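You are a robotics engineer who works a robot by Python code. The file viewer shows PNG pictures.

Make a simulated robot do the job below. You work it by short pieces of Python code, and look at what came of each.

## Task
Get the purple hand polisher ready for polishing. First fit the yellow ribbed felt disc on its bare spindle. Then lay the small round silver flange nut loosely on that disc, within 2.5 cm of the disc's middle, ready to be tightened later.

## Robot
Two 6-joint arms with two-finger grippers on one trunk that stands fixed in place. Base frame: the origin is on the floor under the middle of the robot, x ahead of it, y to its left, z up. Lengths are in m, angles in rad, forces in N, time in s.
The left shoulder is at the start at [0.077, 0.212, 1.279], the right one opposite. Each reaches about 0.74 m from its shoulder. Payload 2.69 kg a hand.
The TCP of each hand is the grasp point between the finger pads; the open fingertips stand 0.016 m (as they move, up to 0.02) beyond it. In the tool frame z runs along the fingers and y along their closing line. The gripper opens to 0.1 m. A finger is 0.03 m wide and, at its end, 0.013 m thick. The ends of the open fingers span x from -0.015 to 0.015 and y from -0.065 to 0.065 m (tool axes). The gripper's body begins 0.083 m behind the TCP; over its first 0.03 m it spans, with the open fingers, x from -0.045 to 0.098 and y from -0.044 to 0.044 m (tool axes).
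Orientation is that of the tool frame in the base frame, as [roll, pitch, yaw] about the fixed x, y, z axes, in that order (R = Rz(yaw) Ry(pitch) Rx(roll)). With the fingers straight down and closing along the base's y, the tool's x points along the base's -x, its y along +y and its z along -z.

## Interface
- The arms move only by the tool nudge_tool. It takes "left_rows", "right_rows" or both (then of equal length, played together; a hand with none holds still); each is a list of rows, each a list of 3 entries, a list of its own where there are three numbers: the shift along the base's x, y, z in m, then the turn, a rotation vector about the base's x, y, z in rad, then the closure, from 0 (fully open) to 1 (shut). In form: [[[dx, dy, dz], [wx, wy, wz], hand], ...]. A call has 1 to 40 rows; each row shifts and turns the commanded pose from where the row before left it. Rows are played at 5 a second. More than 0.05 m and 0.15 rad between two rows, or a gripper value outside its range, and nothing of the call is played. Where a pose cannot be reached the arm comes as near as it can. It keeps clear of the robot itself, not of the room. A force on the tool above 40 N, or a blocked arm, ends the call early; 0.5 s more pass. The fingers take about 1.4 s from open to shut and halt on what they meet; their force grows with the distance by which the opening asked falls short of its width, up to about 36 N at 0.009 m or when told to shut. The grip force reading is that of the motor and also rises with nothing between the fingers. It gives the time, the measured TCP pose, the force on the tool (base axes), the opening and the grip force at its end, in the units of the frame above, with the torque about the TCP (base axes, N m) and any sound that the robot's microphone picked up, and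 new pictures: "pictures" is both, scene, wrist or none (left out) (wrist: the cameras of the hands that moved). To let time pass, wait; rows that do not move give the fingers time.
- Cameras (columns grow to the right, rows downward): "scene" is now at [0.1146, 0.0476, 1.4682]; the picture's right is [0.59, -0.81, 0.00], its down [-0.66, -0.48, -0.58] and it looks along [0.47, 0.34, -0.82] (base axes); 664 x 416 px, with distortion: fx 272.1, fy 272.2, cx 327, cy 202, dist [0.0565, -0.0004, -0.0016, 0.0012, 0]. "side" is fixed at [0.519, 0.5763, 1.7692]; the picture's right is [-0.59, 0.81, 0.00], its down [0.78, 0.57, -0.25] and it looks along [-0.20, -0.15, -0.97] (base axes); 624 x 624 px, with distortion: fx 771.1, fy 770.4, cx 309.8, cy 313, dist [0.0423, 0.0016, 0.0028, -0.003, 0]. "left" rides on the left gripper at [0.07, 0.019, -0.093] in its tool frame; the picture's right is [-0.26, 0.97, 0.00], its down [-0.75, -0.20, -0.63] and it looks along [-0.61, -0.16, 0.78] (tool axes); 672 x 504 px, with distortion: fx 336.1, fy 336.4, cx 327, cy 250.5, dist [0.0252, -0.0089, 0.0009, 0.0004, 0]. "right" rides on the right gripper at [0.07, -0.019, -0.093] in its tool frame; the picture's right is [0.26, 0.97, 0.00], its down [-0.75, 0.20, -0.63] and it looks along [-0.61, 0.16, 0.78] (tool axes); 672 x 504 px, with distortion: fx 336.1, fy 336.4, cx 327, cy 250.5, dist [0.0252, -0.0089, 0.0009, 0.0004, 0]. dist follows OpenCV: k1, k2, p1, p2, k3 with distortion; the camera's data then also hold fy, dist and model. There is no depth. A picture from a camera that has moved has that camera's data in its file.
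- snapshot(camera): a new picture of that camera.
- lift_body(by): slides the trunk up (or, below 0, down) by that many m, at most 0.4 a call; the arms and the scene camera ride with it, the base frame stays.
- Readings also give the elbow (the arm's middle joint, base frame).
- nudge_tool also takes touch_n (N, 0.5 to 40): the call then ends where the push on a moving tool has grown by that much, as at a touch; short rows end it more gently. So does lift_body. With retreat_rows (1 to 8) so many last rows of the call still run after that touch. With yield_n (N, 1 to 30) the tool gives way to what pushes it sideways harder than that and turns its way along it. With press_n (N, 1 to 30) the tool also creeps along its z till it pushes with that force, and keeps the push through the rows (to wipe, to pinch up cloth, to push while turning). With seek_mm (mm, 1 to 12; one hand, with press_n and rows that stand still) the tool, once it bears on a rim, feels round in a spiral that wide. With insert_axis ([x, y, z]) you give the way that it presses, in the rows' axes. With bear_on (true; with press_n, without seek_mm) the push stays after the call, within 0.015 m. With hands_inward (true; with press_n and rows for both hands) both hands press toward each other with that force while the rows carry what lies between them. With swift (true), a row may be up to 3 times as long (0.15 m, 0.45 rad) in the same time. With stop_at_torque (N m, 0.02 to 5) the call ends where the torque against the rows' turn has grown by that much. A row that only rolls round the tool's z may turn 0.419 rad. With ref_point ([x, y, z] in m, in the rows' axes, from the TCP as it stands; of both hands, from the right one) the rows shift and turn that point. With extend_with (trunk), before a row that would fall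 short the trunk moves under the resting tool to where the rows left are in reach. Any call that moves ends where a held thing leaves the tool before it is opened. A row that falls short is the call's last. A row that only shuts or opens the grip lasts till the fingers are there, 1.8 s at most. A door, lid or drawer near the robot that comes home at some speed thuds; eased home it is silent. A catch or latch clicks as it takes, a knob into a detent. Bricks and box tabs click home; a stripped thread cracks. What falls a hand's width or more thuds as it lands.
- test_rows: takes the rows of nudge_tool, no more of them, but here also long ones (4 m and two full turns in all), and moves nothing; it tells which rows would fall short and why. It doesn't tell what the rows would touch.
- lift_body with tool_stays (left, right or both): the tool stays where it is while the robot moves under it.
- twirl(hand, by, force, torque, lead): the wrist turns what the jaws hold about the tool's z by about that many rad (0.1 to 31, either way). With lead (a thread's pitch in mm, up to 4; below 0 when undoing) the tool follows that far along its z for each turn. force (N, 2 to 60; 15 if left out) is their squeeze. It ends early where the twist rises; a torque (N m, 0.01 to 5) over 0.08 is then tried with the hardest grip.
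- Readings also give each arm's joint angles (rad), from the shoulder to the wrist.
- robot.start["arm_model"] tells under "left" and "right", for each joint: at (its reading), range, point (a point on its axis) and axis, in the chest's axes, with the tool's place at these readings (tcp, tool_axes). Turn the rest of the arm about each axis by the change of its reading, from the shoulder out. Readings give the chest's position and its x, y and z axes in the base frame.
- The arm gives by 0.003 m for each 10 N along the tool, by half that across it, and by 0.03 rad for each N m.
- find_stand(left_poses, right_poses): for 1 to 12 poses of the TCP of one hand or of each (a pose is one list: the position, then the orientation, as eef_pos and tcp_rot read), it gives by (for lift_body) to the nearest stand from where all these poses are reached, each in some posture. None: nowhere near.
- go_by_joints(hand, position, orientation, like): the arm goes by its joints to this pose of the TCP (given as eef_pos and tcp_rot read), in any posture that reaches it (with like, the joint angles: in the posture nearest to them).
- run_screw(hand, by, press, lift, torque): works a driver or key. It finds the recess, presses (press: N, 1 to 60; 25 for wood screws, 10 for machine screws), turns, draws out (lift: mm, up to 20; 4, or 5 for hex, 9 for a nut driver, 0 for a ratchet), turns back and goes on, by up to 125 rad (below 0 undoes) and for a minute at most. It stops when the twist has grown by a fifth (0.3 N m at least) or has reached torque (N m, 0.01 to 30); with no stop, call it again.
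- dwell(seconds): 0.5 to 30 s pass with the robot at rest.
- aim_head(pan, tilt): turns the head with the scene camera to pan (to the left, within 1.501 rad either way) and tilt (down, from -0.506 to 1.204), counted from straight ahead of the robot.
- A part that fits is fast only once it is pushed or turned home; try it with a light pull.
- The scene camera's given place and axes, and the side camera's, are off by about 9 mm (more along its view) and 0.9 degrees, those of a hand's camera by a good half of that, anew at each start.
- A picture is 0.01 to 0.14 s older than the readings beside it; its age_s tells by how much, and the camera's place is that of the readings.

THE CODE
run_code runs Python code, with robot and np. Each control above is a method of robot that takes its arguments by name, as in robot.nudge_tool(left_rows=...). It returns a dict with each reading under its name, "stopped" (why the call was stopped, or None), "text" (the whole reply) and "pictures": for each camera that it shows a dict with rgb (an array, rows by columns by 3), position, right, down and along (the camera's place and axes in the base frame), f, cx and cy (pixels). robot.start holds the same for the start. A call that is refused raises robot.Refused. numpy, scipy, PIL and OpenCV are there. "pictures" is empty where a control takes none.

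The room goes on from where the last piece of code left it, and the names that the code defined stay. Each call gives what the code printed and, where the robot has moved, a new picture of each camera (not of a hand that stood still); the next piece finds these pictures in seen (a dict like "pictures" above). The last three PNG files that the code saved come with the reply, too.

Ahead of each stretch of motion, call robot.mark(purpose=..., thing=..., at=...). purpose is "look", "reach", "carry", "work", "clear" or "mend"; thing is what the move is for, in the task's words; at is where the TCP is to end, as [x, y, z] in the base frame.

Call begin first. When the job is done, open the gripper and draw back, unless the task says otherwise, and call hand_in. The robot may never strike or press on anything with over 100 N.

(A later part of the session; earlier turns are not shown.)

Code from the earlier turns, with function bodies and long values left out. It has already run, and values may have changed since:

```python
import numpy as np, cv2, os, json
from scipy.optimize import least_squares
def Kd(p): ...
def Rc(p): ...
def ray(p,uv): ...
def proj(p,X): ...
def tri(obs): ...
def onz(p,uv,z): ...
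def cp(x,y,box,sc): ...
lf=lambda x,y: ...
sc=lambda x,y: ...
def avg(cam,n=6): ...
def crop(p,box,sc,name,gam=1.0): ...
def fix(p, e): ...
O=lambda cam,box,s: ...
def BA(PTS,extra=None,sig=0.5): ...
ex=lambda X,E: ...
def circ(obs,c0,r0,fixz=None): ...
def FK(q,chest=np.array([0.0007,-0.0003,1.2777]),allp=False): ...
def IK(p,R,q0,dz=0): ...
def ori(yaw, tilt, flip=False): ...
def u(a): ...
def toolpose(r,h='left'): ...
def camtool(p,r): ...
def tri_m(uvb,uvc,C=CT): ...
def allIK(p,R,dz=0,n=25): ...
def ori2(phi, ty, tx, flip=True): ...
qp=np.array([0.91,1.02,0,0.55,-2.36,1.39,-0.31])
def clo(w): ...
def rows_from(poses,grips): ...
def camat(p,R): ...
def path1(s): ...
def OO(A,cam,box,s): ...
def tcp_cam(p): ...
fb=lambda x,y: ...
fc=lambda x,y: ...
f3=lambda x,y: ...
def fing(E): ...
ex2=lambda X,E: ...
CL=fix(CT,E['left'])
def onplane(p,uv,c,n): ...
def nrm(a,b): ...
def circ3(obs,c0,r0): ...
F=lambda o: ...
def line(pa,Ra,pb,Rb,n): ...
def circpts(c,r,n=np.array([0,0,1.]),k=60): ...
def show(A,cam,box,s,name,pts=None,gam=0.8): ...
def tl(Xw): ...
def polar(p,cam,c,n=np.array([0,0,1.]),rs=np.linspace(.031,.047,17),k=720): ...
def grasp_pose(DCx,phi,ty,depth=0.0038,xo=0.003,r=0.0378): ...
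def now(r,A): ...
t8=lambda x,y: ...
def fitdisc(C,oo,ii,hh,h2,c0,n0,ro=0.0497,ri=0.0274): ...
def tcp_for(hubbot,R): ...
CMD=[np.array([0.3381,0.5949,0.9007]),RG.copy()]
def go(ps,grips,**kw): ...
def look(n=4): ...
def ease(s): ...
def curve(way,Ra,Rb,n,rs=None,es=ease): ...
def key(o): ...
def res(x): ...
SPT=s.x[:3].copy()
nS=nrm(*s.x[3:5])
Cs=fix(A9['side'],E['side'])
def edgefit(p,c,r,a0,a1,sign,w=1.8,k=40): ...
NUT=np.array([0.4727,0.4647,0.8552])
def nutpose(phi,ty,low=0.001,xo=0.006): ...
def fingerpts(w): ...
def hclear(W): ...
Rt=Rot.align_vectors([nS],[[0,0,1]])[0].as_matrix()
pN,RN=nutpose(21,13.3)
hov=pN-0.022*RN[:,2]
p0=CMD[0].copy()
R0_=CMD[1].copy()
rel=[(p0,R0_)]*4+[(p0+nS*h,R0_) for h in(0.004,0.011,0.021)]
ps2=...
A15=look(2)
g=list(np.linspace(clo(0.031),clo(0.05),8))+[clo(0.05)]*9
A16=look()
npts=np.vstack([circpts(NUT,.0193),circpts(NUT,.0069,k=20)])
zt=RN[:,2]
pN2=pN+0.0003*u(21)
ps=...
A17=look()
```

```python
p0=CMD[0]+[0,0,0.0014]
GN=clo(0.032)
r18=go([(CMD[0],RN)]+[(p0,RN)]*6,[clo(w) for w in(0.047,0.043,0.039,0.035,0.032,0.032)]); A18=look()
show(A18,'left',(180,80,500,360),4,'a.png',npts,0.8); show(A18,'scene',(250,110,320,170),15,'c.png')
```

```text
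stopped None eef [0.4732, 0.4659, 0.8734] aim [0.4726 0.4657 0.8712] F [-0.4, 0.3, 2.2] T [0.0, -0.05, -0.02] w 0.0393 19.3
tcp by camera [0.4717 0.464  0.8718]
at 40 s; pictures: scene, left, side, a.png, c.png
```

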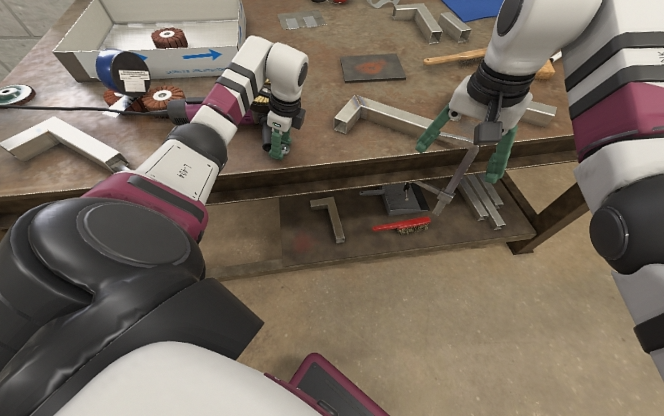

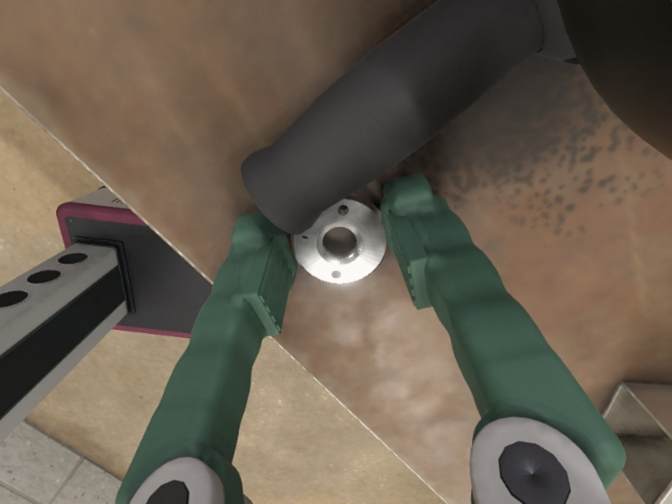

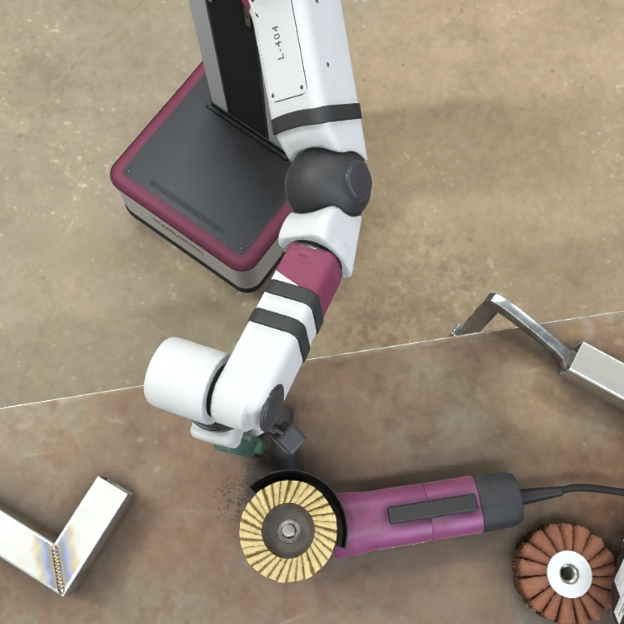

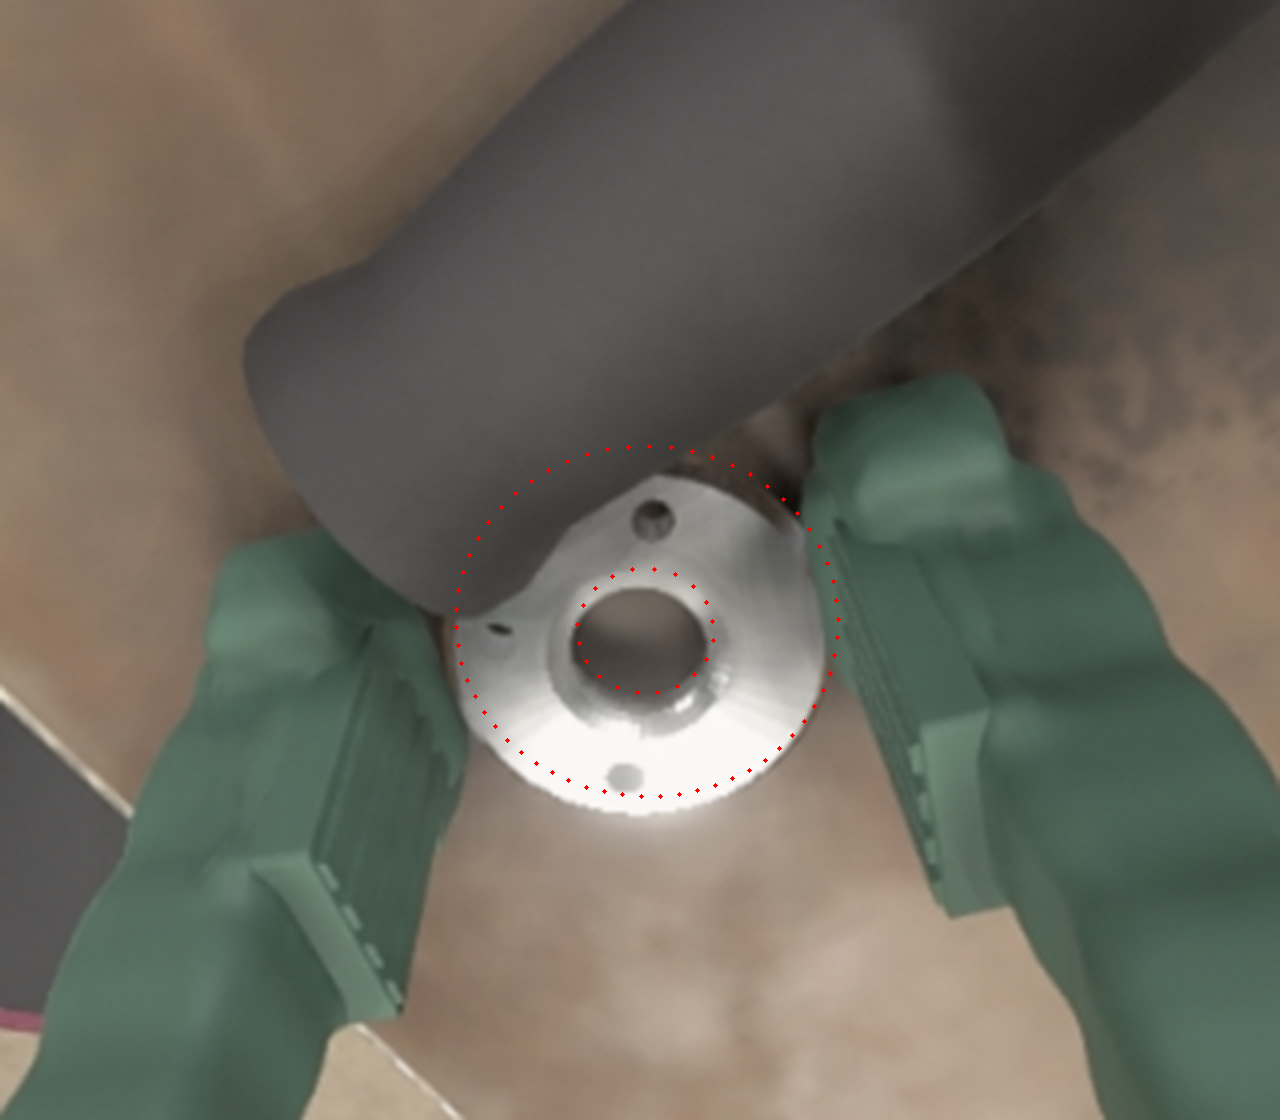

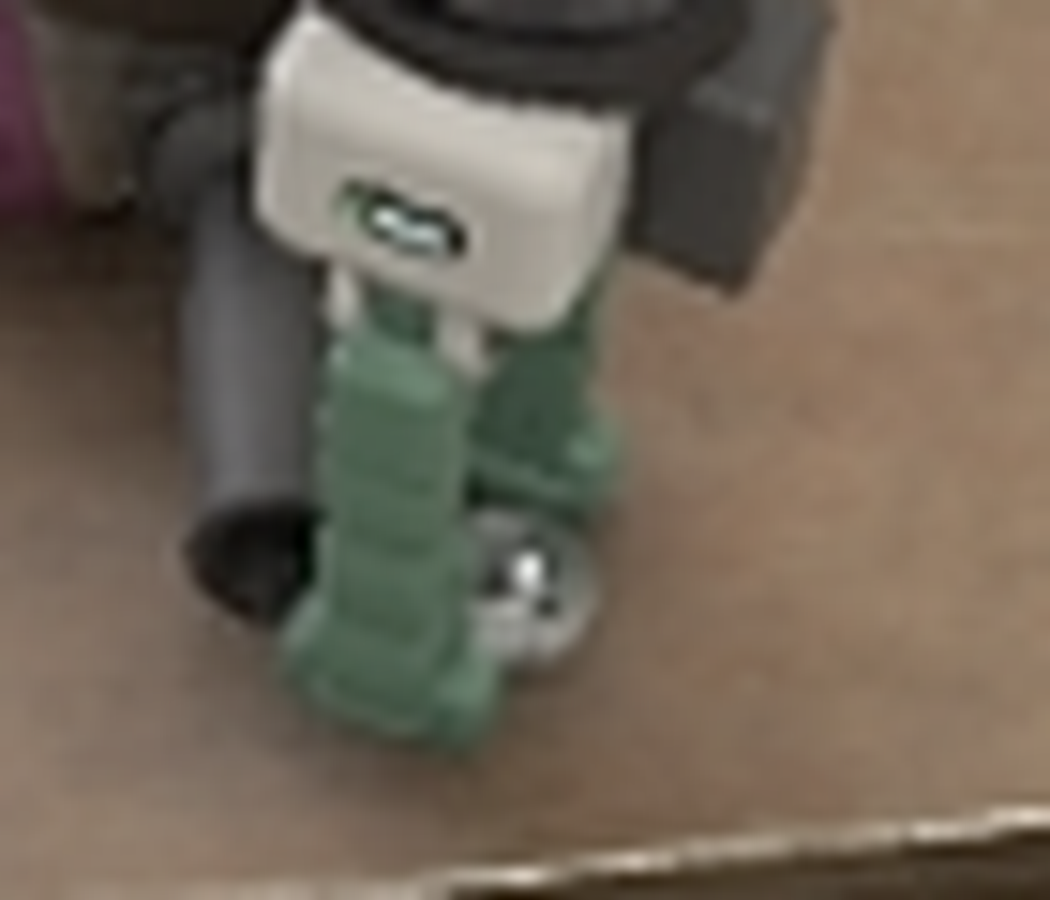

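```python
aw=u(-58)
robot.mark(purpose='carry',thing='small round silver flange nut',at=[0.548,0.572,0.965])
p0=CMD[0].copy()
ps=[(p0+aw*a+[0,0,h],RN) for a,h in[(0,0),(0.003,0.0018),(0.0075,0.005),(0.012,0.012),(0.015,0.024)]]
r19=go(ps,GN); A19=look()
show(A19,'left',(260,170,420,310),8,'a.png',None,0.8); show(A19,'scene',(250,110,320,170),15,'c.png')
```

```text
stopped None eef [0.4821, 0.4537, 0.896] aim [0.4806 0.453  0.8952] F [0.3, 0.2, -2.0] T [0.03, 0.03, 0.01] w 0.0393 20.2
tcp by camera [0.4805 0.4526 0.8948]
at 42 s; pictures: scene, left, side, a.png, c.png
```

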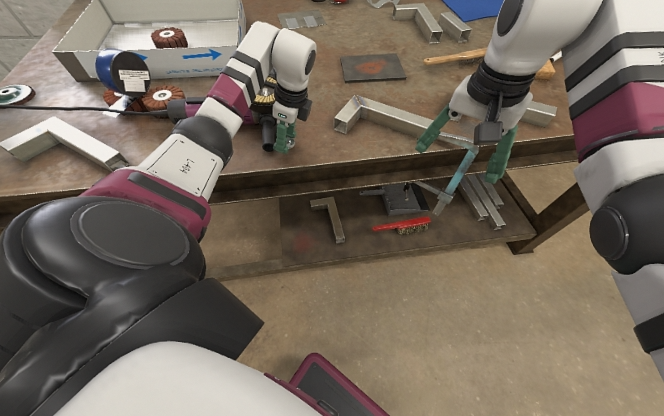

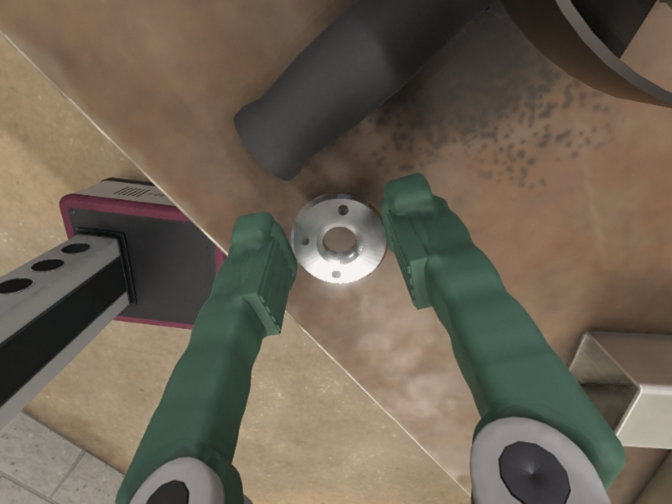

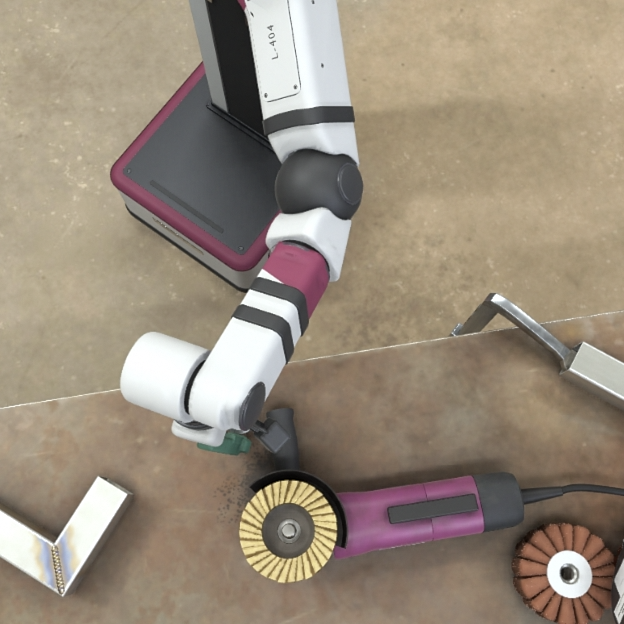

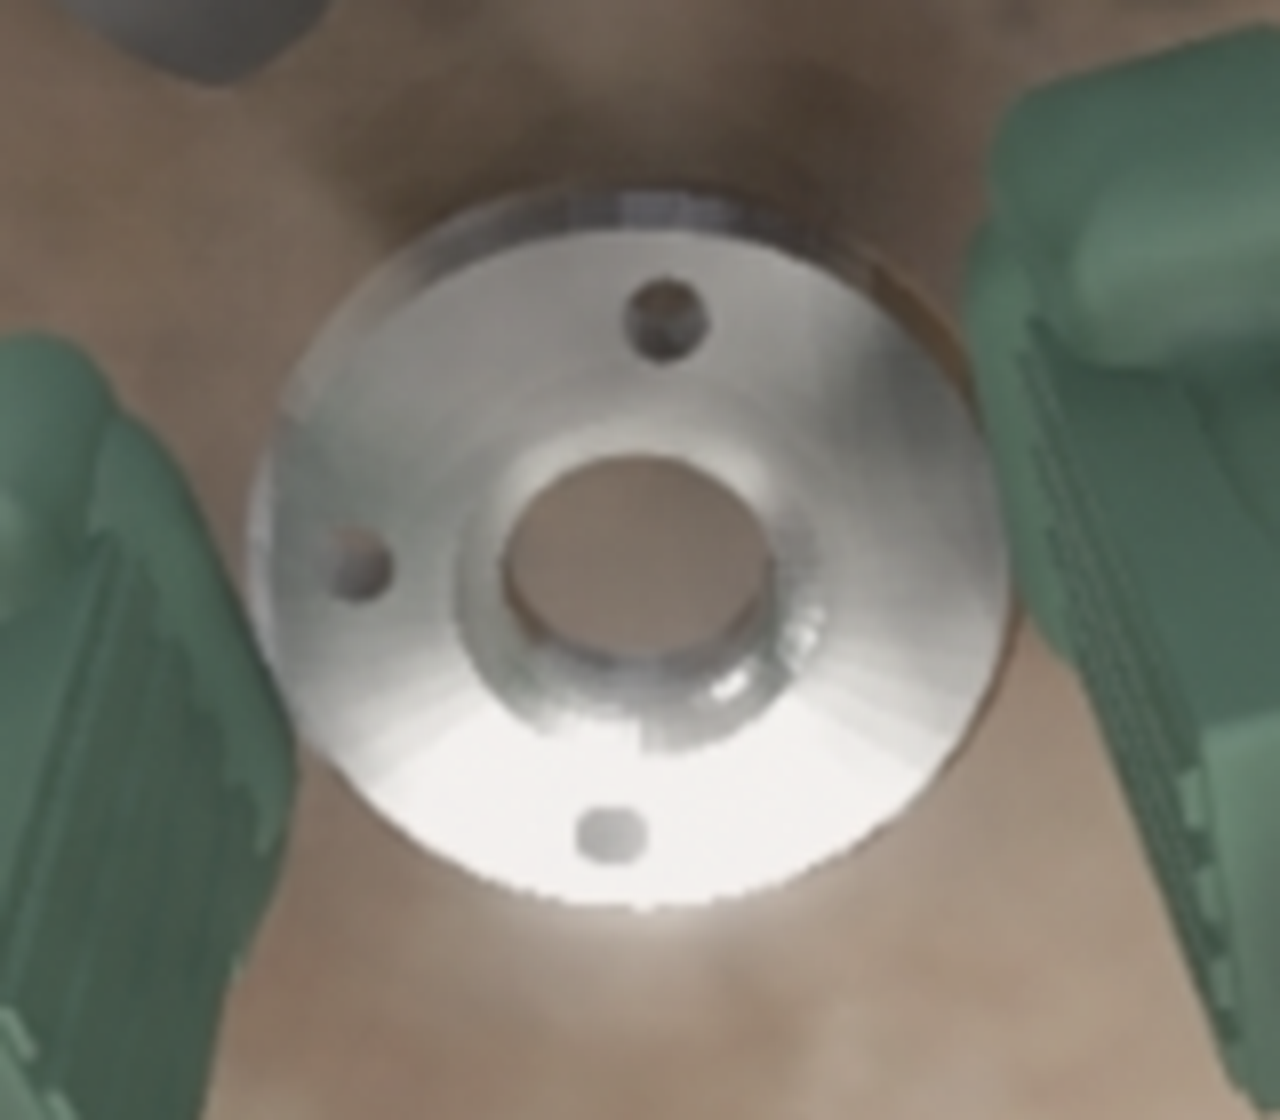

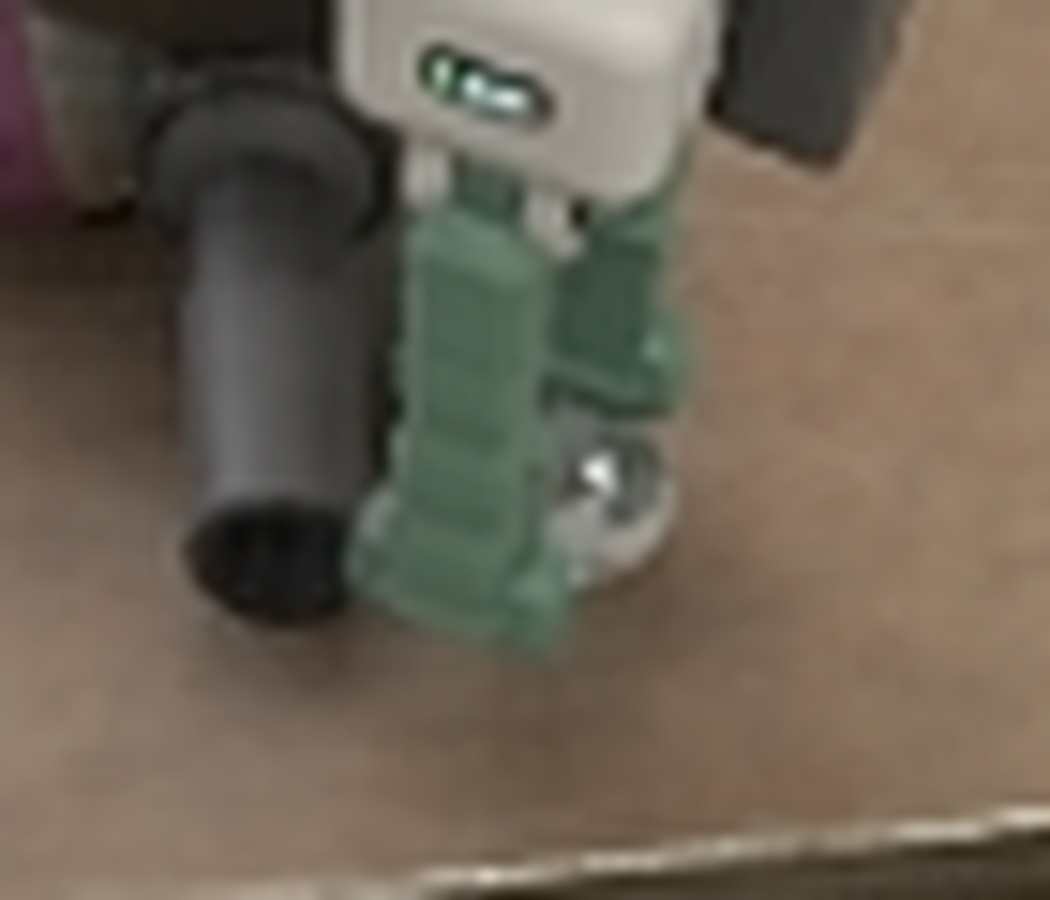

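```python
tn=lambda x,y:cp(x,y,(260,170),8)
no=[tn(*q) for q in [(650,228),(780,250),(880,310),(965,400),(1008,560),(985,685),(925,785),(800,872),(645,908),(500,885),(385,820),(310,725),(270,560),(300,420),(390,312),(510,247)]]
nh=[tn(667,321),tn(356,565),tn(611,835)]
nb=[tn(*q) for q in [(650,190),(520,200),(410,245),(310,340),(250,500),(780,210),(870,260),(950,345)]]
def fitnut(C,no,nh,c0,n0):
    a=np.cross(n0,[1,0,0]);a/=np.linalg.norm(a);b=np.cross(n0,a)
    def nn(x): n=n0+a*x[3]+b*x[4]; return n/np.linalg.norm(n)
    def res(x):
        n=nn(x);c=x[:3]; r=[np.linalg.norm(onplane(C,uv,c,n)-c)-x[5] for uv in no]
        H=[onplane(C,uv,c,n)-c for uv in nh]
        r+=[2*(np.linalg.norm(h)-0.01455) for h in H]+list(2*(H[0]+H[2]))+[H[0]@H[1]/0.0145]
        return r
    s=least_squares(res,np.r_[c0,0,0,0.019],x_scale=[.001]*3+[.02]*2+[.001]); return s.x[:3],nn(s.x),s.x[5],np.std(s.fun)
p18=np.array([0.4726,0.4656,0.8719]); c0=RN.T@(NUT-p18); n0=RN.T@[0,0,1.]
cN,nN,rN,e=fitnut(CL,no,nh,c0,n0); print(c0,n0); print(cN,nN,rN,e,np.degrees(np.arccos(nN@n0)))
for h in(0.002,0.003,0.004,0.005): print(h,np.round([np.linalg.norm(onplane(CL,uv,cN-h*nN,nN)-(cN-h*nN)) for uv in nb],4))
top=[tn(*q) for q in [(640,453),(550,485),(505,560),(735,490),(775,560)]]; bot=[tn(*q) for q in [(515,585),(560,635),(640,657),(720,635),(765,590)]]
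for h in(0.001,0.002,0.003): print('hole top',h,np.round([np.linalg.norm(onplane(CL,uv,cN-h*nN,nN)-(cN-h*nN)) for uv in top],4))
for h in(0.004,0.005,0.006): print('hole bottom',h,np.round([np.linalg.norm(onplane(CL,uv,cN-h*nN,nN)-(cN-h*nN)) for uv in bot],4))
```

```text
[-0.00469439 -0.00022917  0.01605055] [ 0.23004974  0.         -0.97317887]
[-0.00655861 -0.00017121  0.01688119] [ 0.23283661  0.03666569 -0.97182444] 0.01914998157318672 0.0001136766086772209 2.108396397575976
0.002 [0.0205 0.0209 0.0211 0.0209 0.0205 0.0207 0.0204 0.02  ]
0.003 [0.0202 0.0206 0.0209 0.0208 0.0205 0.0204 0.0202 0.0199]
0.004 [0.0199 0.0203 0.0206 0.0207 0.0206 0.0202 0.02   0.0198]
0.005 [0.0197 0.0201 0.0204 0.0206 0.0207 0.0199 0.0198 0.0197]
hole top 0.001 [0.0071 0.007  0.007  0.0071 0.0072]
hole top 0.002 [0.0067 0.0067 0.0069 0.0069 0.0072]
hole top 0.003 [0.0063 0.0064 0.0069 0.0066 0.0073]
hole bottom 0.004 [0.0066 0.0061 0.0058 0.0064 0.0071]
hole bottom 0.005 [0.0068 0.0064 0.0063 0.0067 0.0073]
hole bottom 0.006 [0.007  0.0068 0.0067 0.0071 0.0075]
at 42 s; pictures: none, as the robot has not moved
```

```python
nN=np.array([0.231,0.012,-0.973]); nN/=np.linalg.norm(nN); cN=np.array([-0.0062,-0.0002,0.0164]); TH=0.0058
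RS=Rt@ori2(-55,14.4,0,True); print(np.degrees(np.arccos((RS@nN)@nS)))
def tcp_nut(h,off=np.zeros(3)): return SPT+off+h*nS-RS@(cN-TH*nN)
for h in(0.012,0,-0.003): print(h,tcp_nut(h),IK(tcp_nut(h),RS,qp,-0.11))
pb=tcp_nut(0.011)
ps=curve([CMD[0],[0.486,0.456,0.95],[0.505,0.49,0.988],[0.532,0.545,0.987],pb],CMD[1],RS,17,rs=lambda s:min(1,s/0.85))
for p,R in ps:
    W=p+fingerpts(0.04)@R.T; d=W-SPT; h=d@nS; rad=np.linalg.norm(d-np.outer(h,nS),axis=1)
    print(round(np.hypot(np.maximum(rad-0.062,0),np.maximum(h,0)).min(),3),end=' ')
r20=go(ps,GN); A20=look()
show(A20,'left',(210,110,470,360),5,'a.png',None,0.8); show(A20,'side',(230,470,350,590),10,'b.png',None,0.9); show(A20,'scene',(230,60,300,130),14,'c.png')
```

```text
1.2505584087027848
0.012 [0.54717057 0.57053849 0.97753572] (array([ 1.06722571,  1.03179852,  0.        ,  0.36594507, -2.60803979,
        1.42063355, -0.0522619 ]), np.float64(1.4566678129937472e-13))
0 [0.54745202 0.57141988 0.96557144] (array([ 1.05971514,  1.0210238 ,  0.        ,  0.33440303, -2.60555558,
        1.38263577, -0.06114488]), np.float64(6.7834612720135615e-12))
-0.003 [0.54752238 0.57164022 0.96258037] (array([ 1.05883954,  1.0182096 ,  0.        ,  0.32476067, -2.60537021,
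        1.37232505, -0.06401033]), np.float64(2.135956695661905e-11))
0.038 0.038 0.038 0.038 0.038 0.039 0.039 0.039 0.039 0.039 0.035 0.03 0.027 0.025 0.024 0.02 0.015 0.012 stopped None eef [0.5489, 0.5713, 0.9766] aim [0.5472 0.5706 0.9765] F [-0.5, -0.3, 0.0] T [0.0, -0.01, -0.03] w 0.0393 19.6
tcp by camera [0.549  0.5706 0.9772]
at 46 s; pictures: scene, left, side, a.png, b.png, c.png
```

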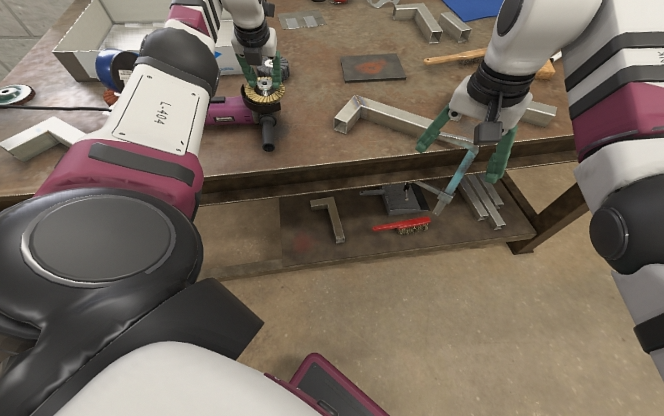

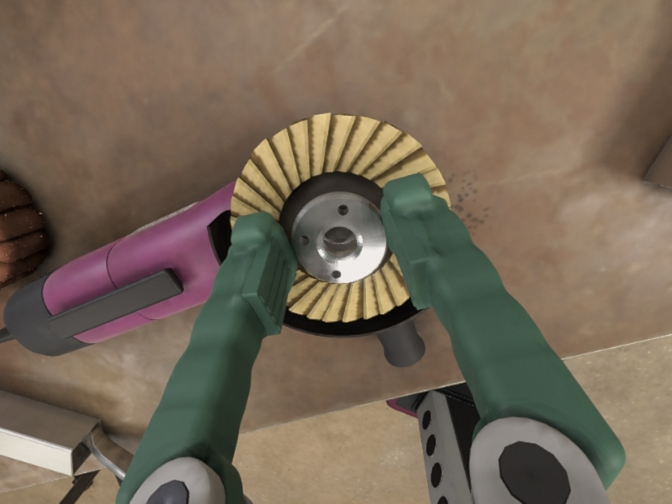

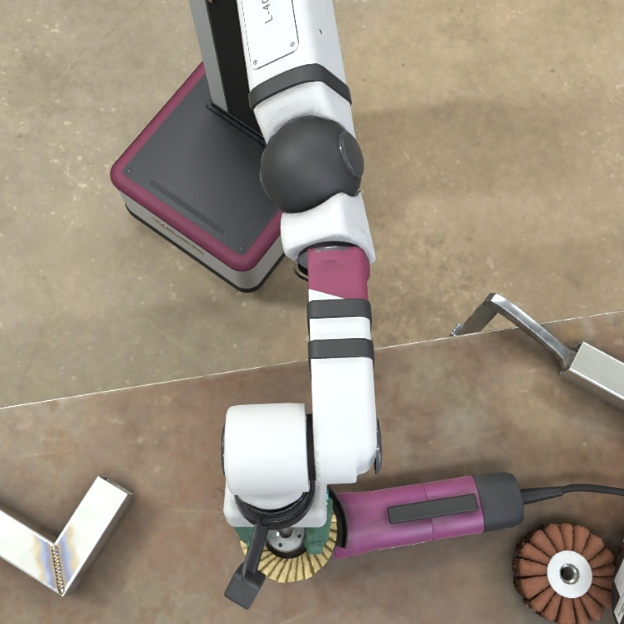

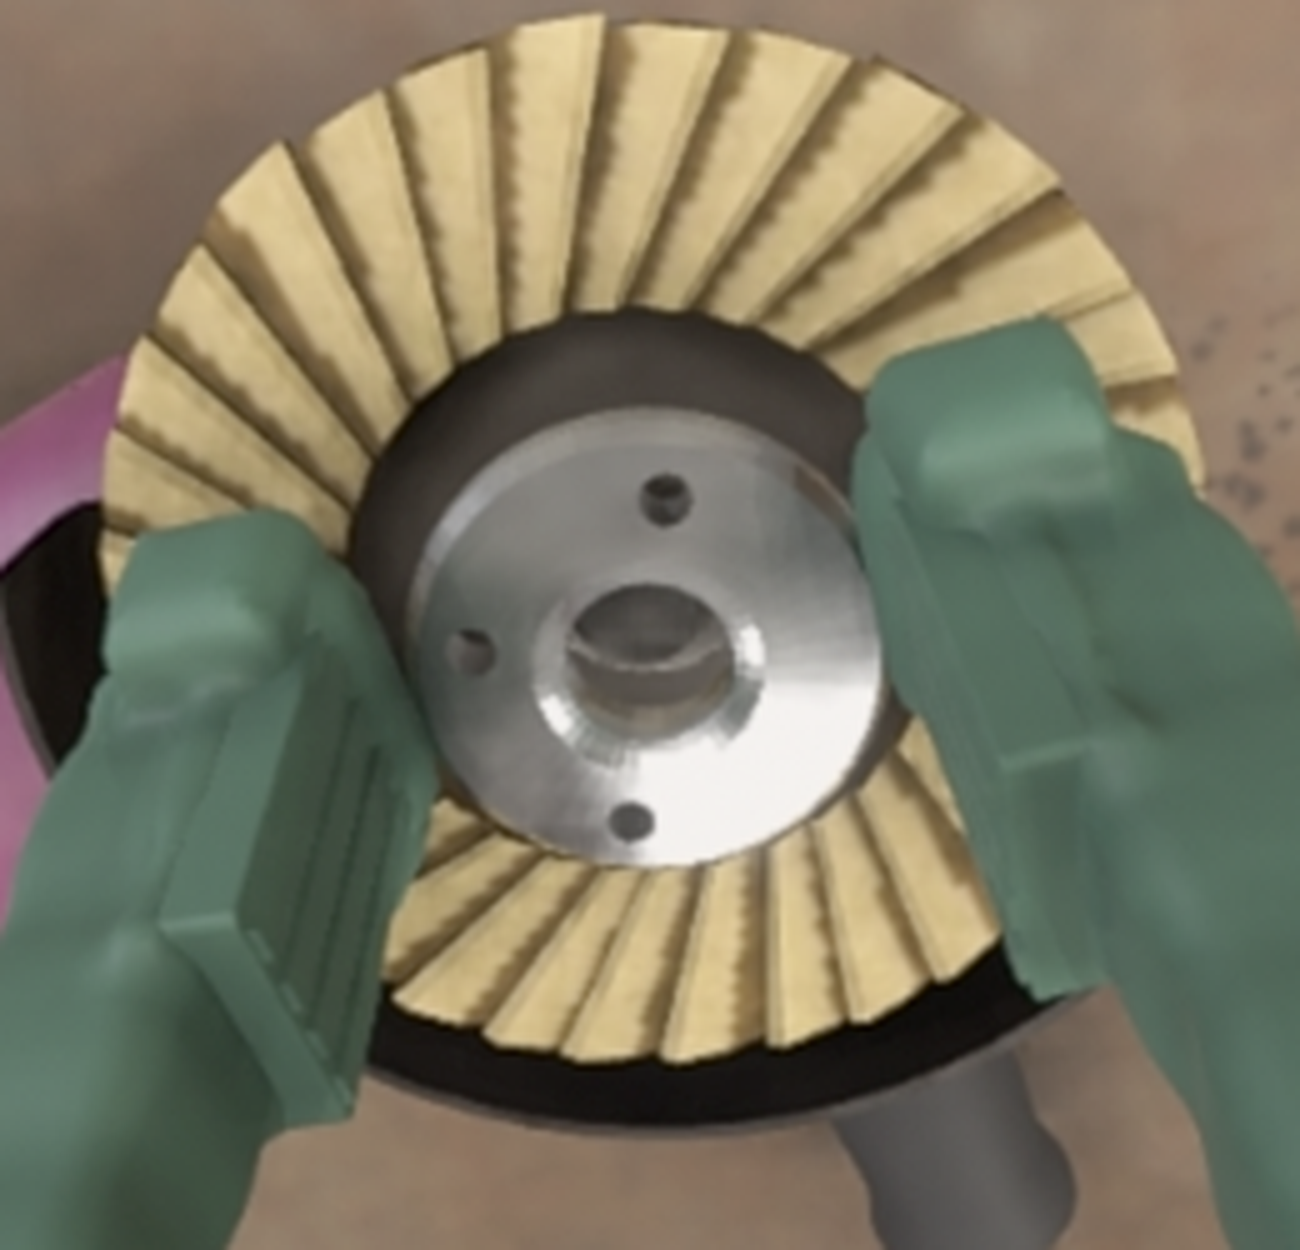

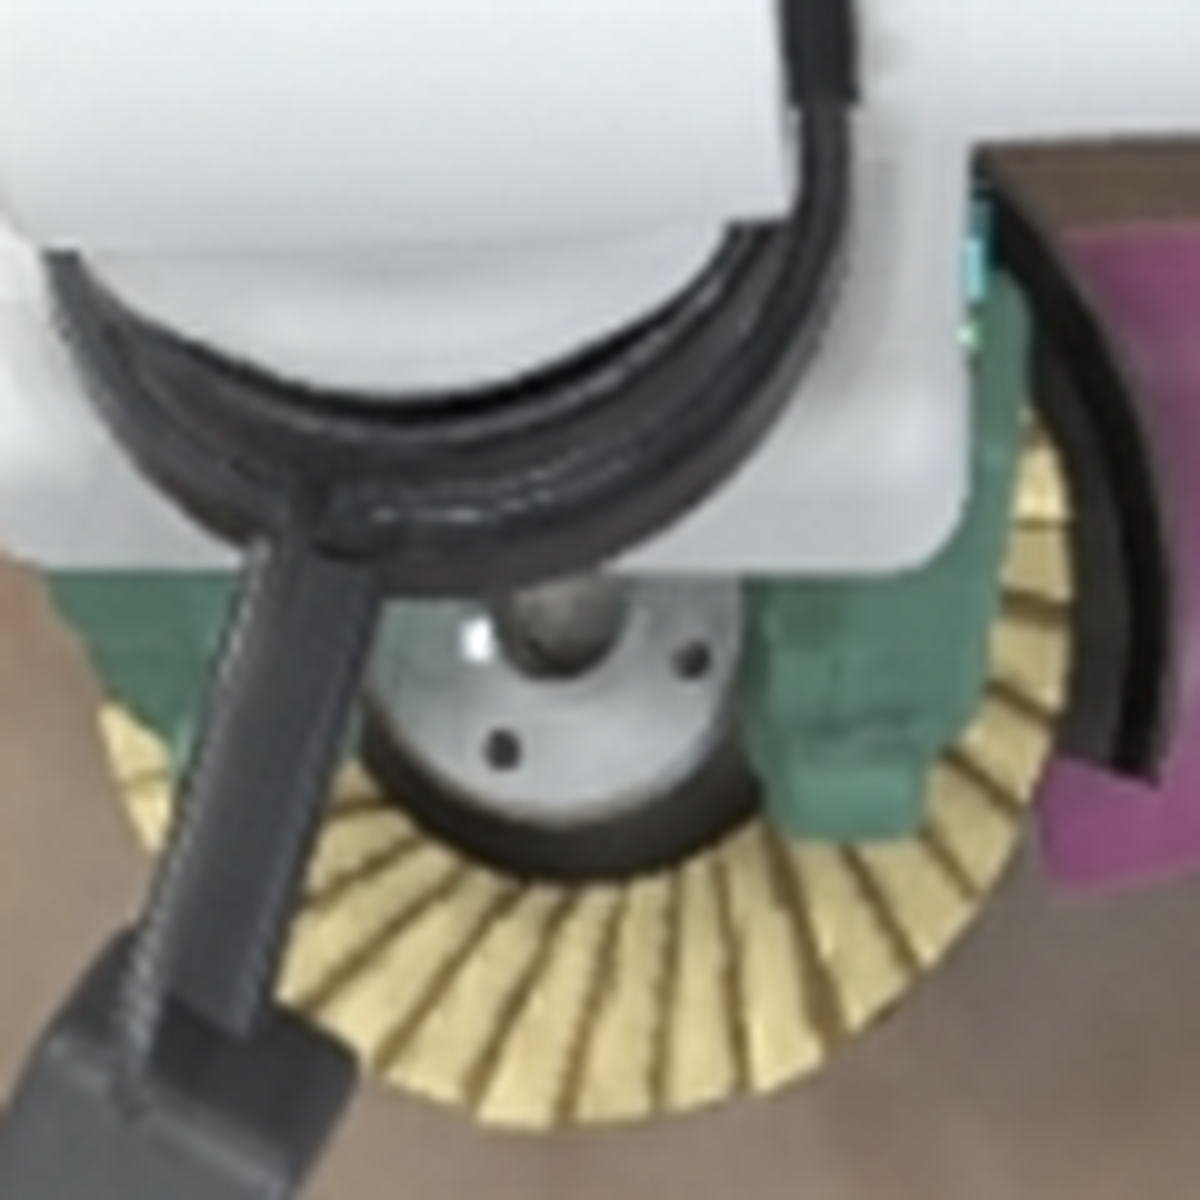

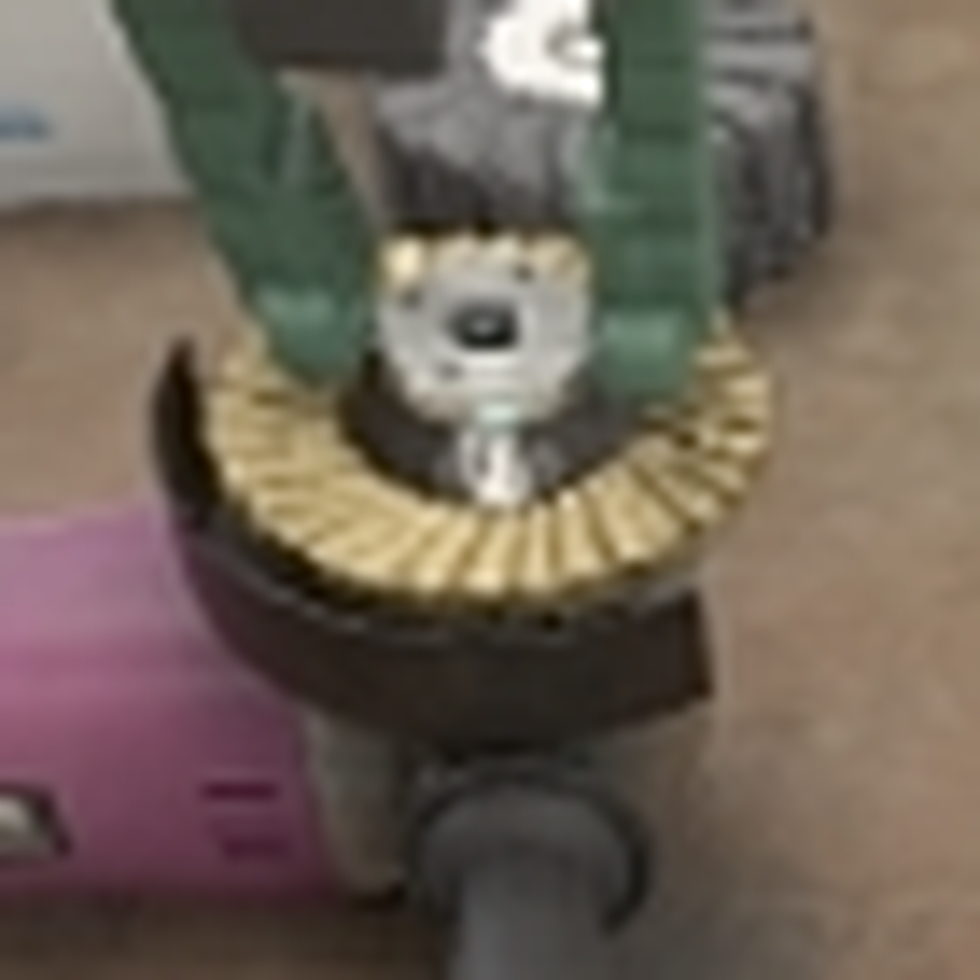

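```python
def blob(p,c,r=3.2):
    g=p['rgb'].astype(float).mean(2); c=np.array(c,float); yy,xx=np.mgrid[:g.shape[0],:g.shape[1]]
    for _ in range(4):
        d=np.hypot(xx-c[0],yy-c[1]); bg=np.median(g[(d>r)&(d<r+1)]); w=np.clip(bg-g-10,0,None)*(d<=r); c=np.array([(w*xx).sum(),(w*yy).sum()])/w.sum()
    return c
def nutside(A,ga,gb,h):
    a=blob(A['side'],ga,2.6);b=blob(A['side'],gb,2.6); n=RS@nN; c=SPT+(h+TH)*nS
    a3=onplane(Cs,a,c,n);b3=onplane(Cs,b,c,n); m=(a3+b3)/2; v=np.cross(n,(a3-b3)/2)
    cands=[m+v,m-v]; cc=min(cands,key=lambda q:np.linalg.norm(q-c)); 
    tip=onplane(Cs,(288.05,530.19),SPT,nS); off=cc-TH*n-tip; off-=nS*(off@nS)
    print('pin spacing',np.linalg.norm(a3-b3)/2**.5,'nut bottom off the axis (mm)',np.round(off*1000,2)); return a,b,off
A20['side']=avg('side',8)
a_,b_,off=nutside(A20,cp(692,660,(230,470),10),cp(503,750,(230,470),10),0.011)
t20=lambda x,y:cp(x,y,(210,110),5)
oo=[t20(*q) for q in [(603,18),(728,30),(855,60),(960,108),(1058,182),(1137,290),(1175,375),(1205,490),(945,982),(860,1022),(780,1047),(675,1063),(575,1060),(490,1045),(400,1003),(102,535),(115,430),(148,335),(203,245),(283,143),(385,92),(485,50)]]
ii=[t20(*q) for q in [(565,313),(630,308),(695,313),(760,328),(820,355),(862,390),(500,337),(455,367),(412,405),(375,462),(352,520),(445,800),(900,745),(860,790),(815,822),(765,848)]]
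cD,nD,sd_,_=fitdisc(CL,oo,ii,[],[],cN+[0,0,0.017],nN); print('disc in tool',cD,nD,sd_)
v=cN-TH*nN-cD; print('height',v@nD,'off (base, mm)',np.round(RS@(v-nD*(v@nD))*1000,2),np.degrees(np.arccos(nD@nN)))
```

```text
pin spacing 0.014712168655291902 nut bottom off the axis (mm) [ 1.43 -0.85 -0.03]
disc in tool [-0.01113844 -0.00118984  0.03172434] [ 0.26333829  0.02432194 -0.9643969 ] 0.00026420532665148
height 0.01030698383041156 off (base, mm) [ 1.14 -0.02 -0.01] 2.043123325769903
at 46 s; pictures: none, as the robot has not moved
```

```python
pa=CMD[0].copy(); pc_=pa+[-0.0005,0.0006,0]
ps=[(pa,RS)]+[(pc_-nS*h,RS) for h in(0.003,0.0055,0.007,0.008)]
r21=go(ps,GN,touch_n=2.5); A21=look(6)
a_,b_,off=nutside(A21,a_+[1,-.5],b_+[1,-.5],0.003)
show(A21,'left',(210,110,470,360),5,'a.png',None,0.8); show(A21,'side',(260,500,320,560),18,'b.png',None,0.9)
```

```text
stopped None eef [0.5482, 0.571, 0.9675] aim [0.5469 0.5718 0.9686] F [0.3, 0.0, -0.1] T [0.0, 0.0, -0.02] w 0.0393 19.2
tcp by camera [0.548  0.5711 0.968 ]
pin spacing 0.014525930931188582 nut bottom off the axis (mm) [ 0.76 -0.01  0.02]
at 47 s; pictures: scene, left, side, a.png, b.png
```

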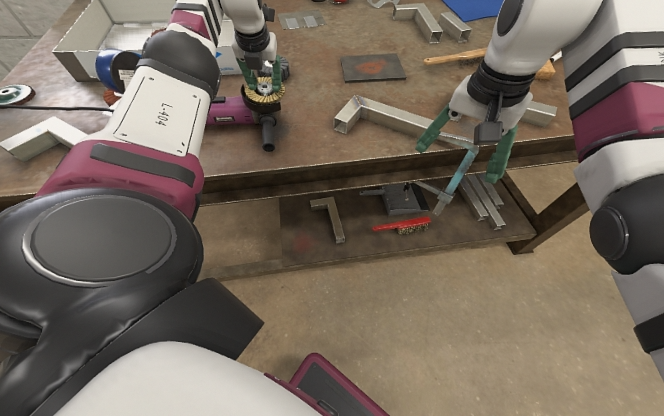

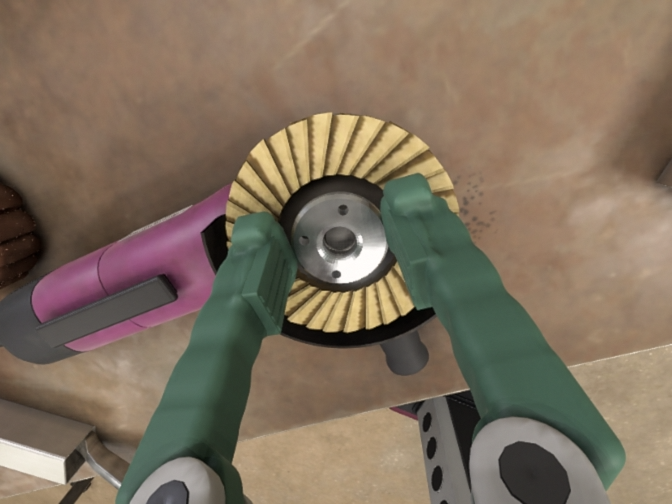

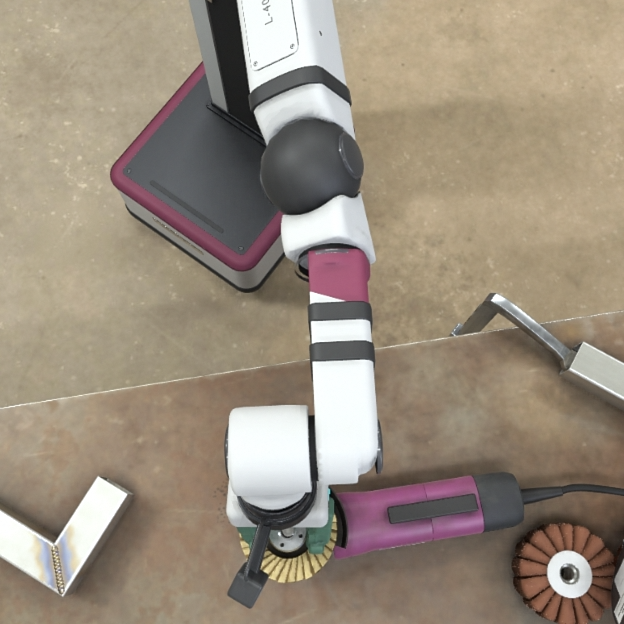

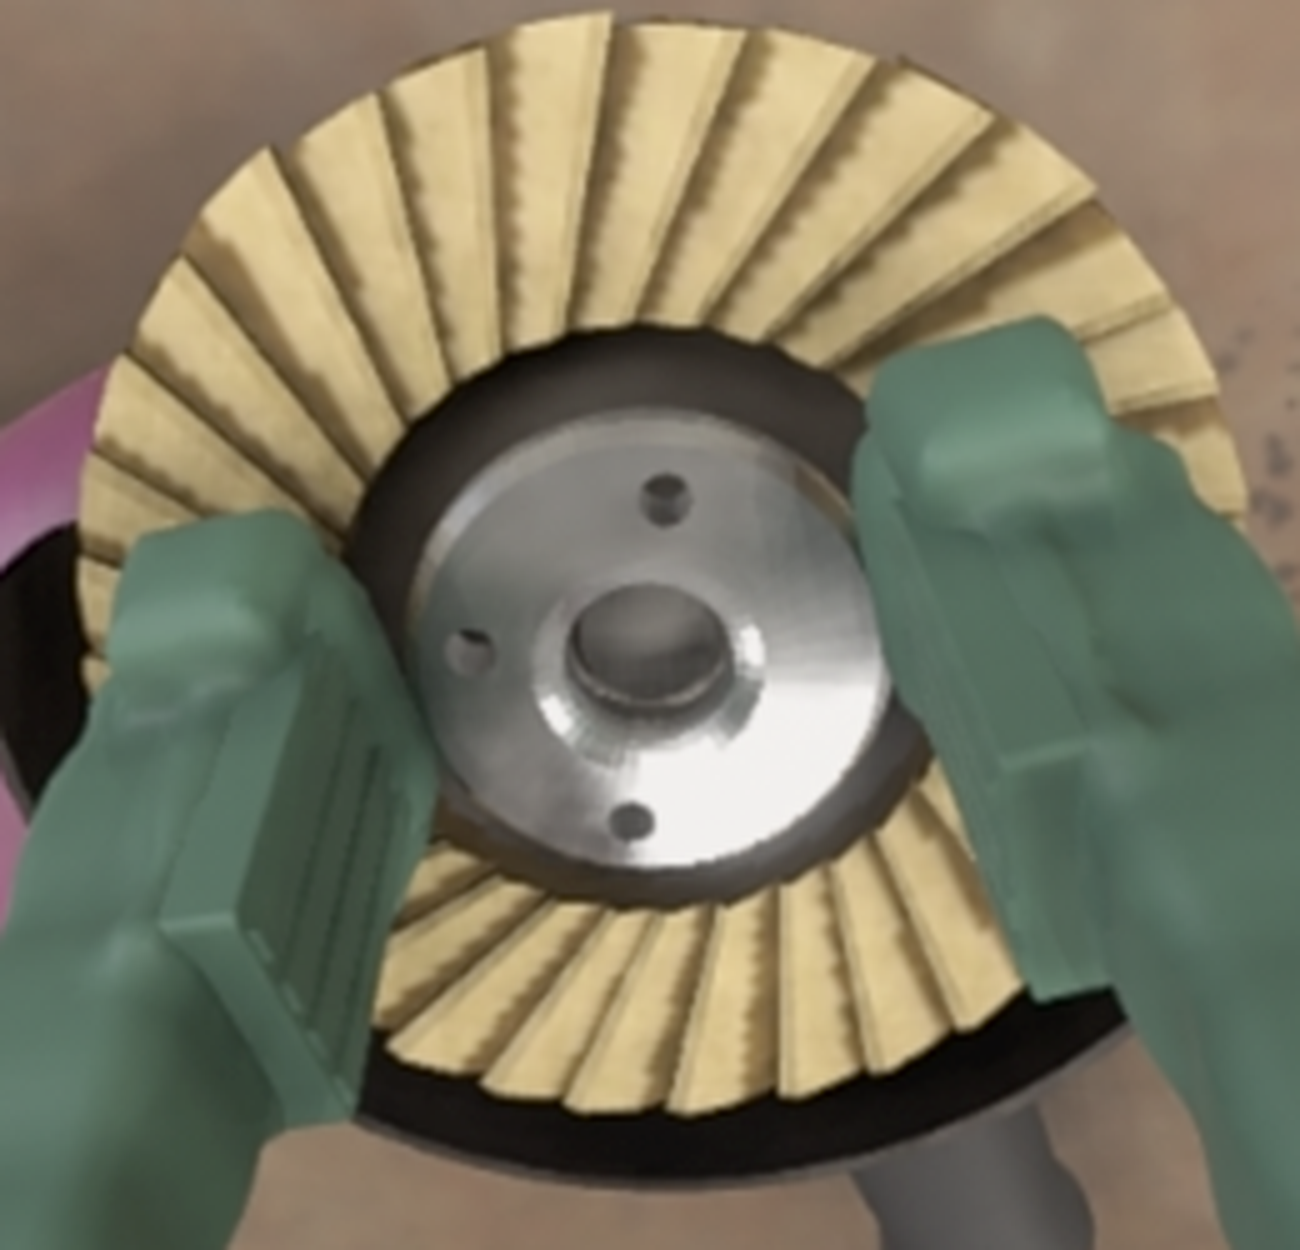

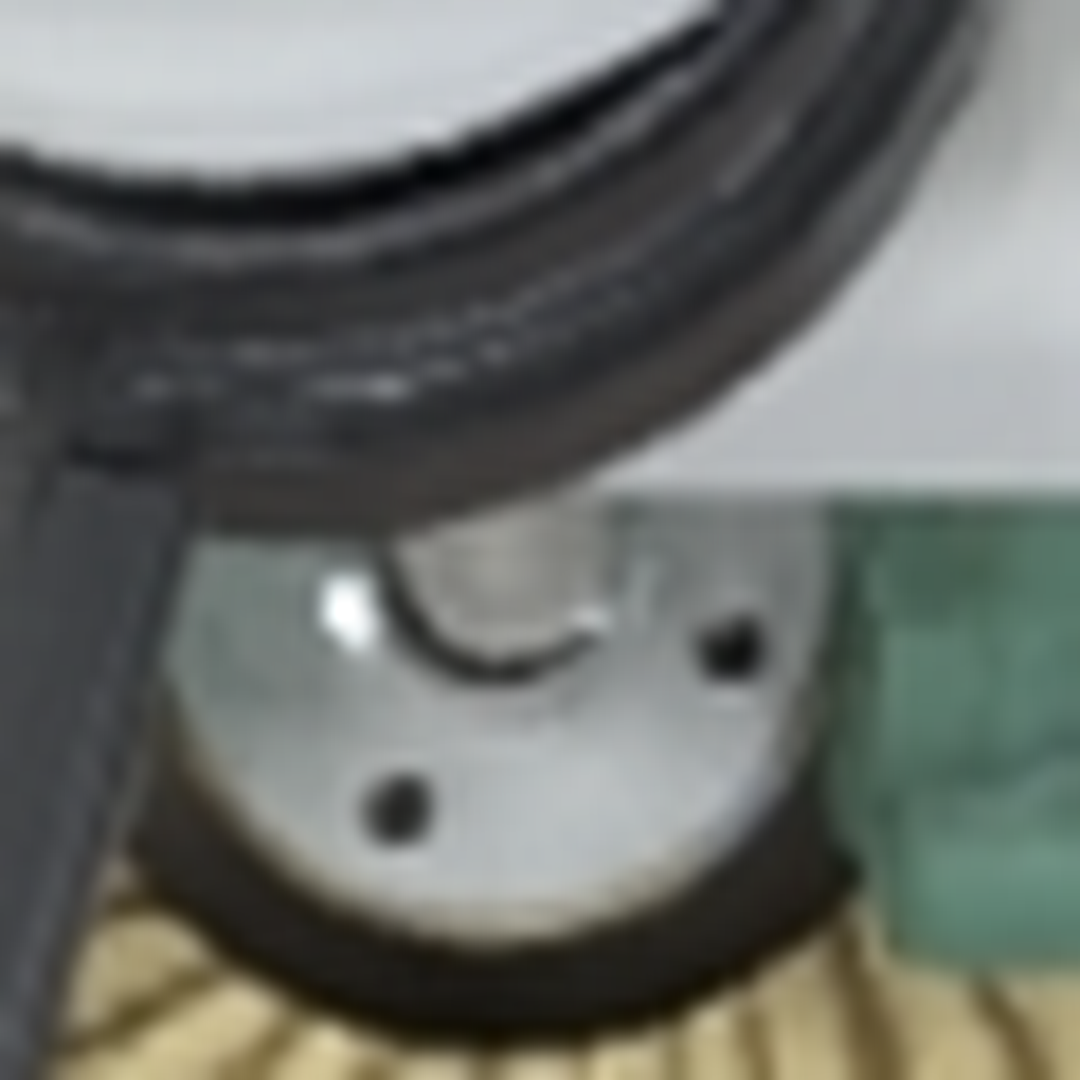

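```python
pa=CMD[0].copy(); pc_=pa+[-0.0005,0.0,0]
ps=[(pa,RS)]+[(pc_-nS*h,RS) for h in(0.0007,0.0015,0.0023,0.0031,0.0039,0.0047,0.0055,0.0063,0.007)]
r22=go(ps,GN,touch_n=2.0); A22=look(6)
a_,b_,off=nutside(A22,a_,b_,0.0)
show(A22,'left',(210,110,470,360),5,'a.png',None,0.8); show(A22,'side',(260,500,320,560),18,'b.png',None,0.9); show(A22,'scene',(230,60,300,130),14,'c.png')
```

```text
stopped stopped in row 3 (left hand): the force on the tool changed by as much as was asked; the commanded pose now lies on the row's line, as far along as the tool got eef [0.5476, 0.5718, 0.9673] aim [0.5465 0.5723 0.9616] F [0.2, 1.5, -1.5] T [0.0, 0.03, -0.03] w 0.0393 19.4
stopped in row 3 (left hand): the force on the tool changed by as much as was asked; the commanded pose now lies on the row's line, as far along as the tool got
tcp by camera [0.5462 0.5716 0.9662]
pin spacing 0.014501023852559435 nut bottom off the axis (mm) [-0.09 -0.73 -0.06]
at 49 s; pictures: scene, side, a.png, b.png, c.png
```

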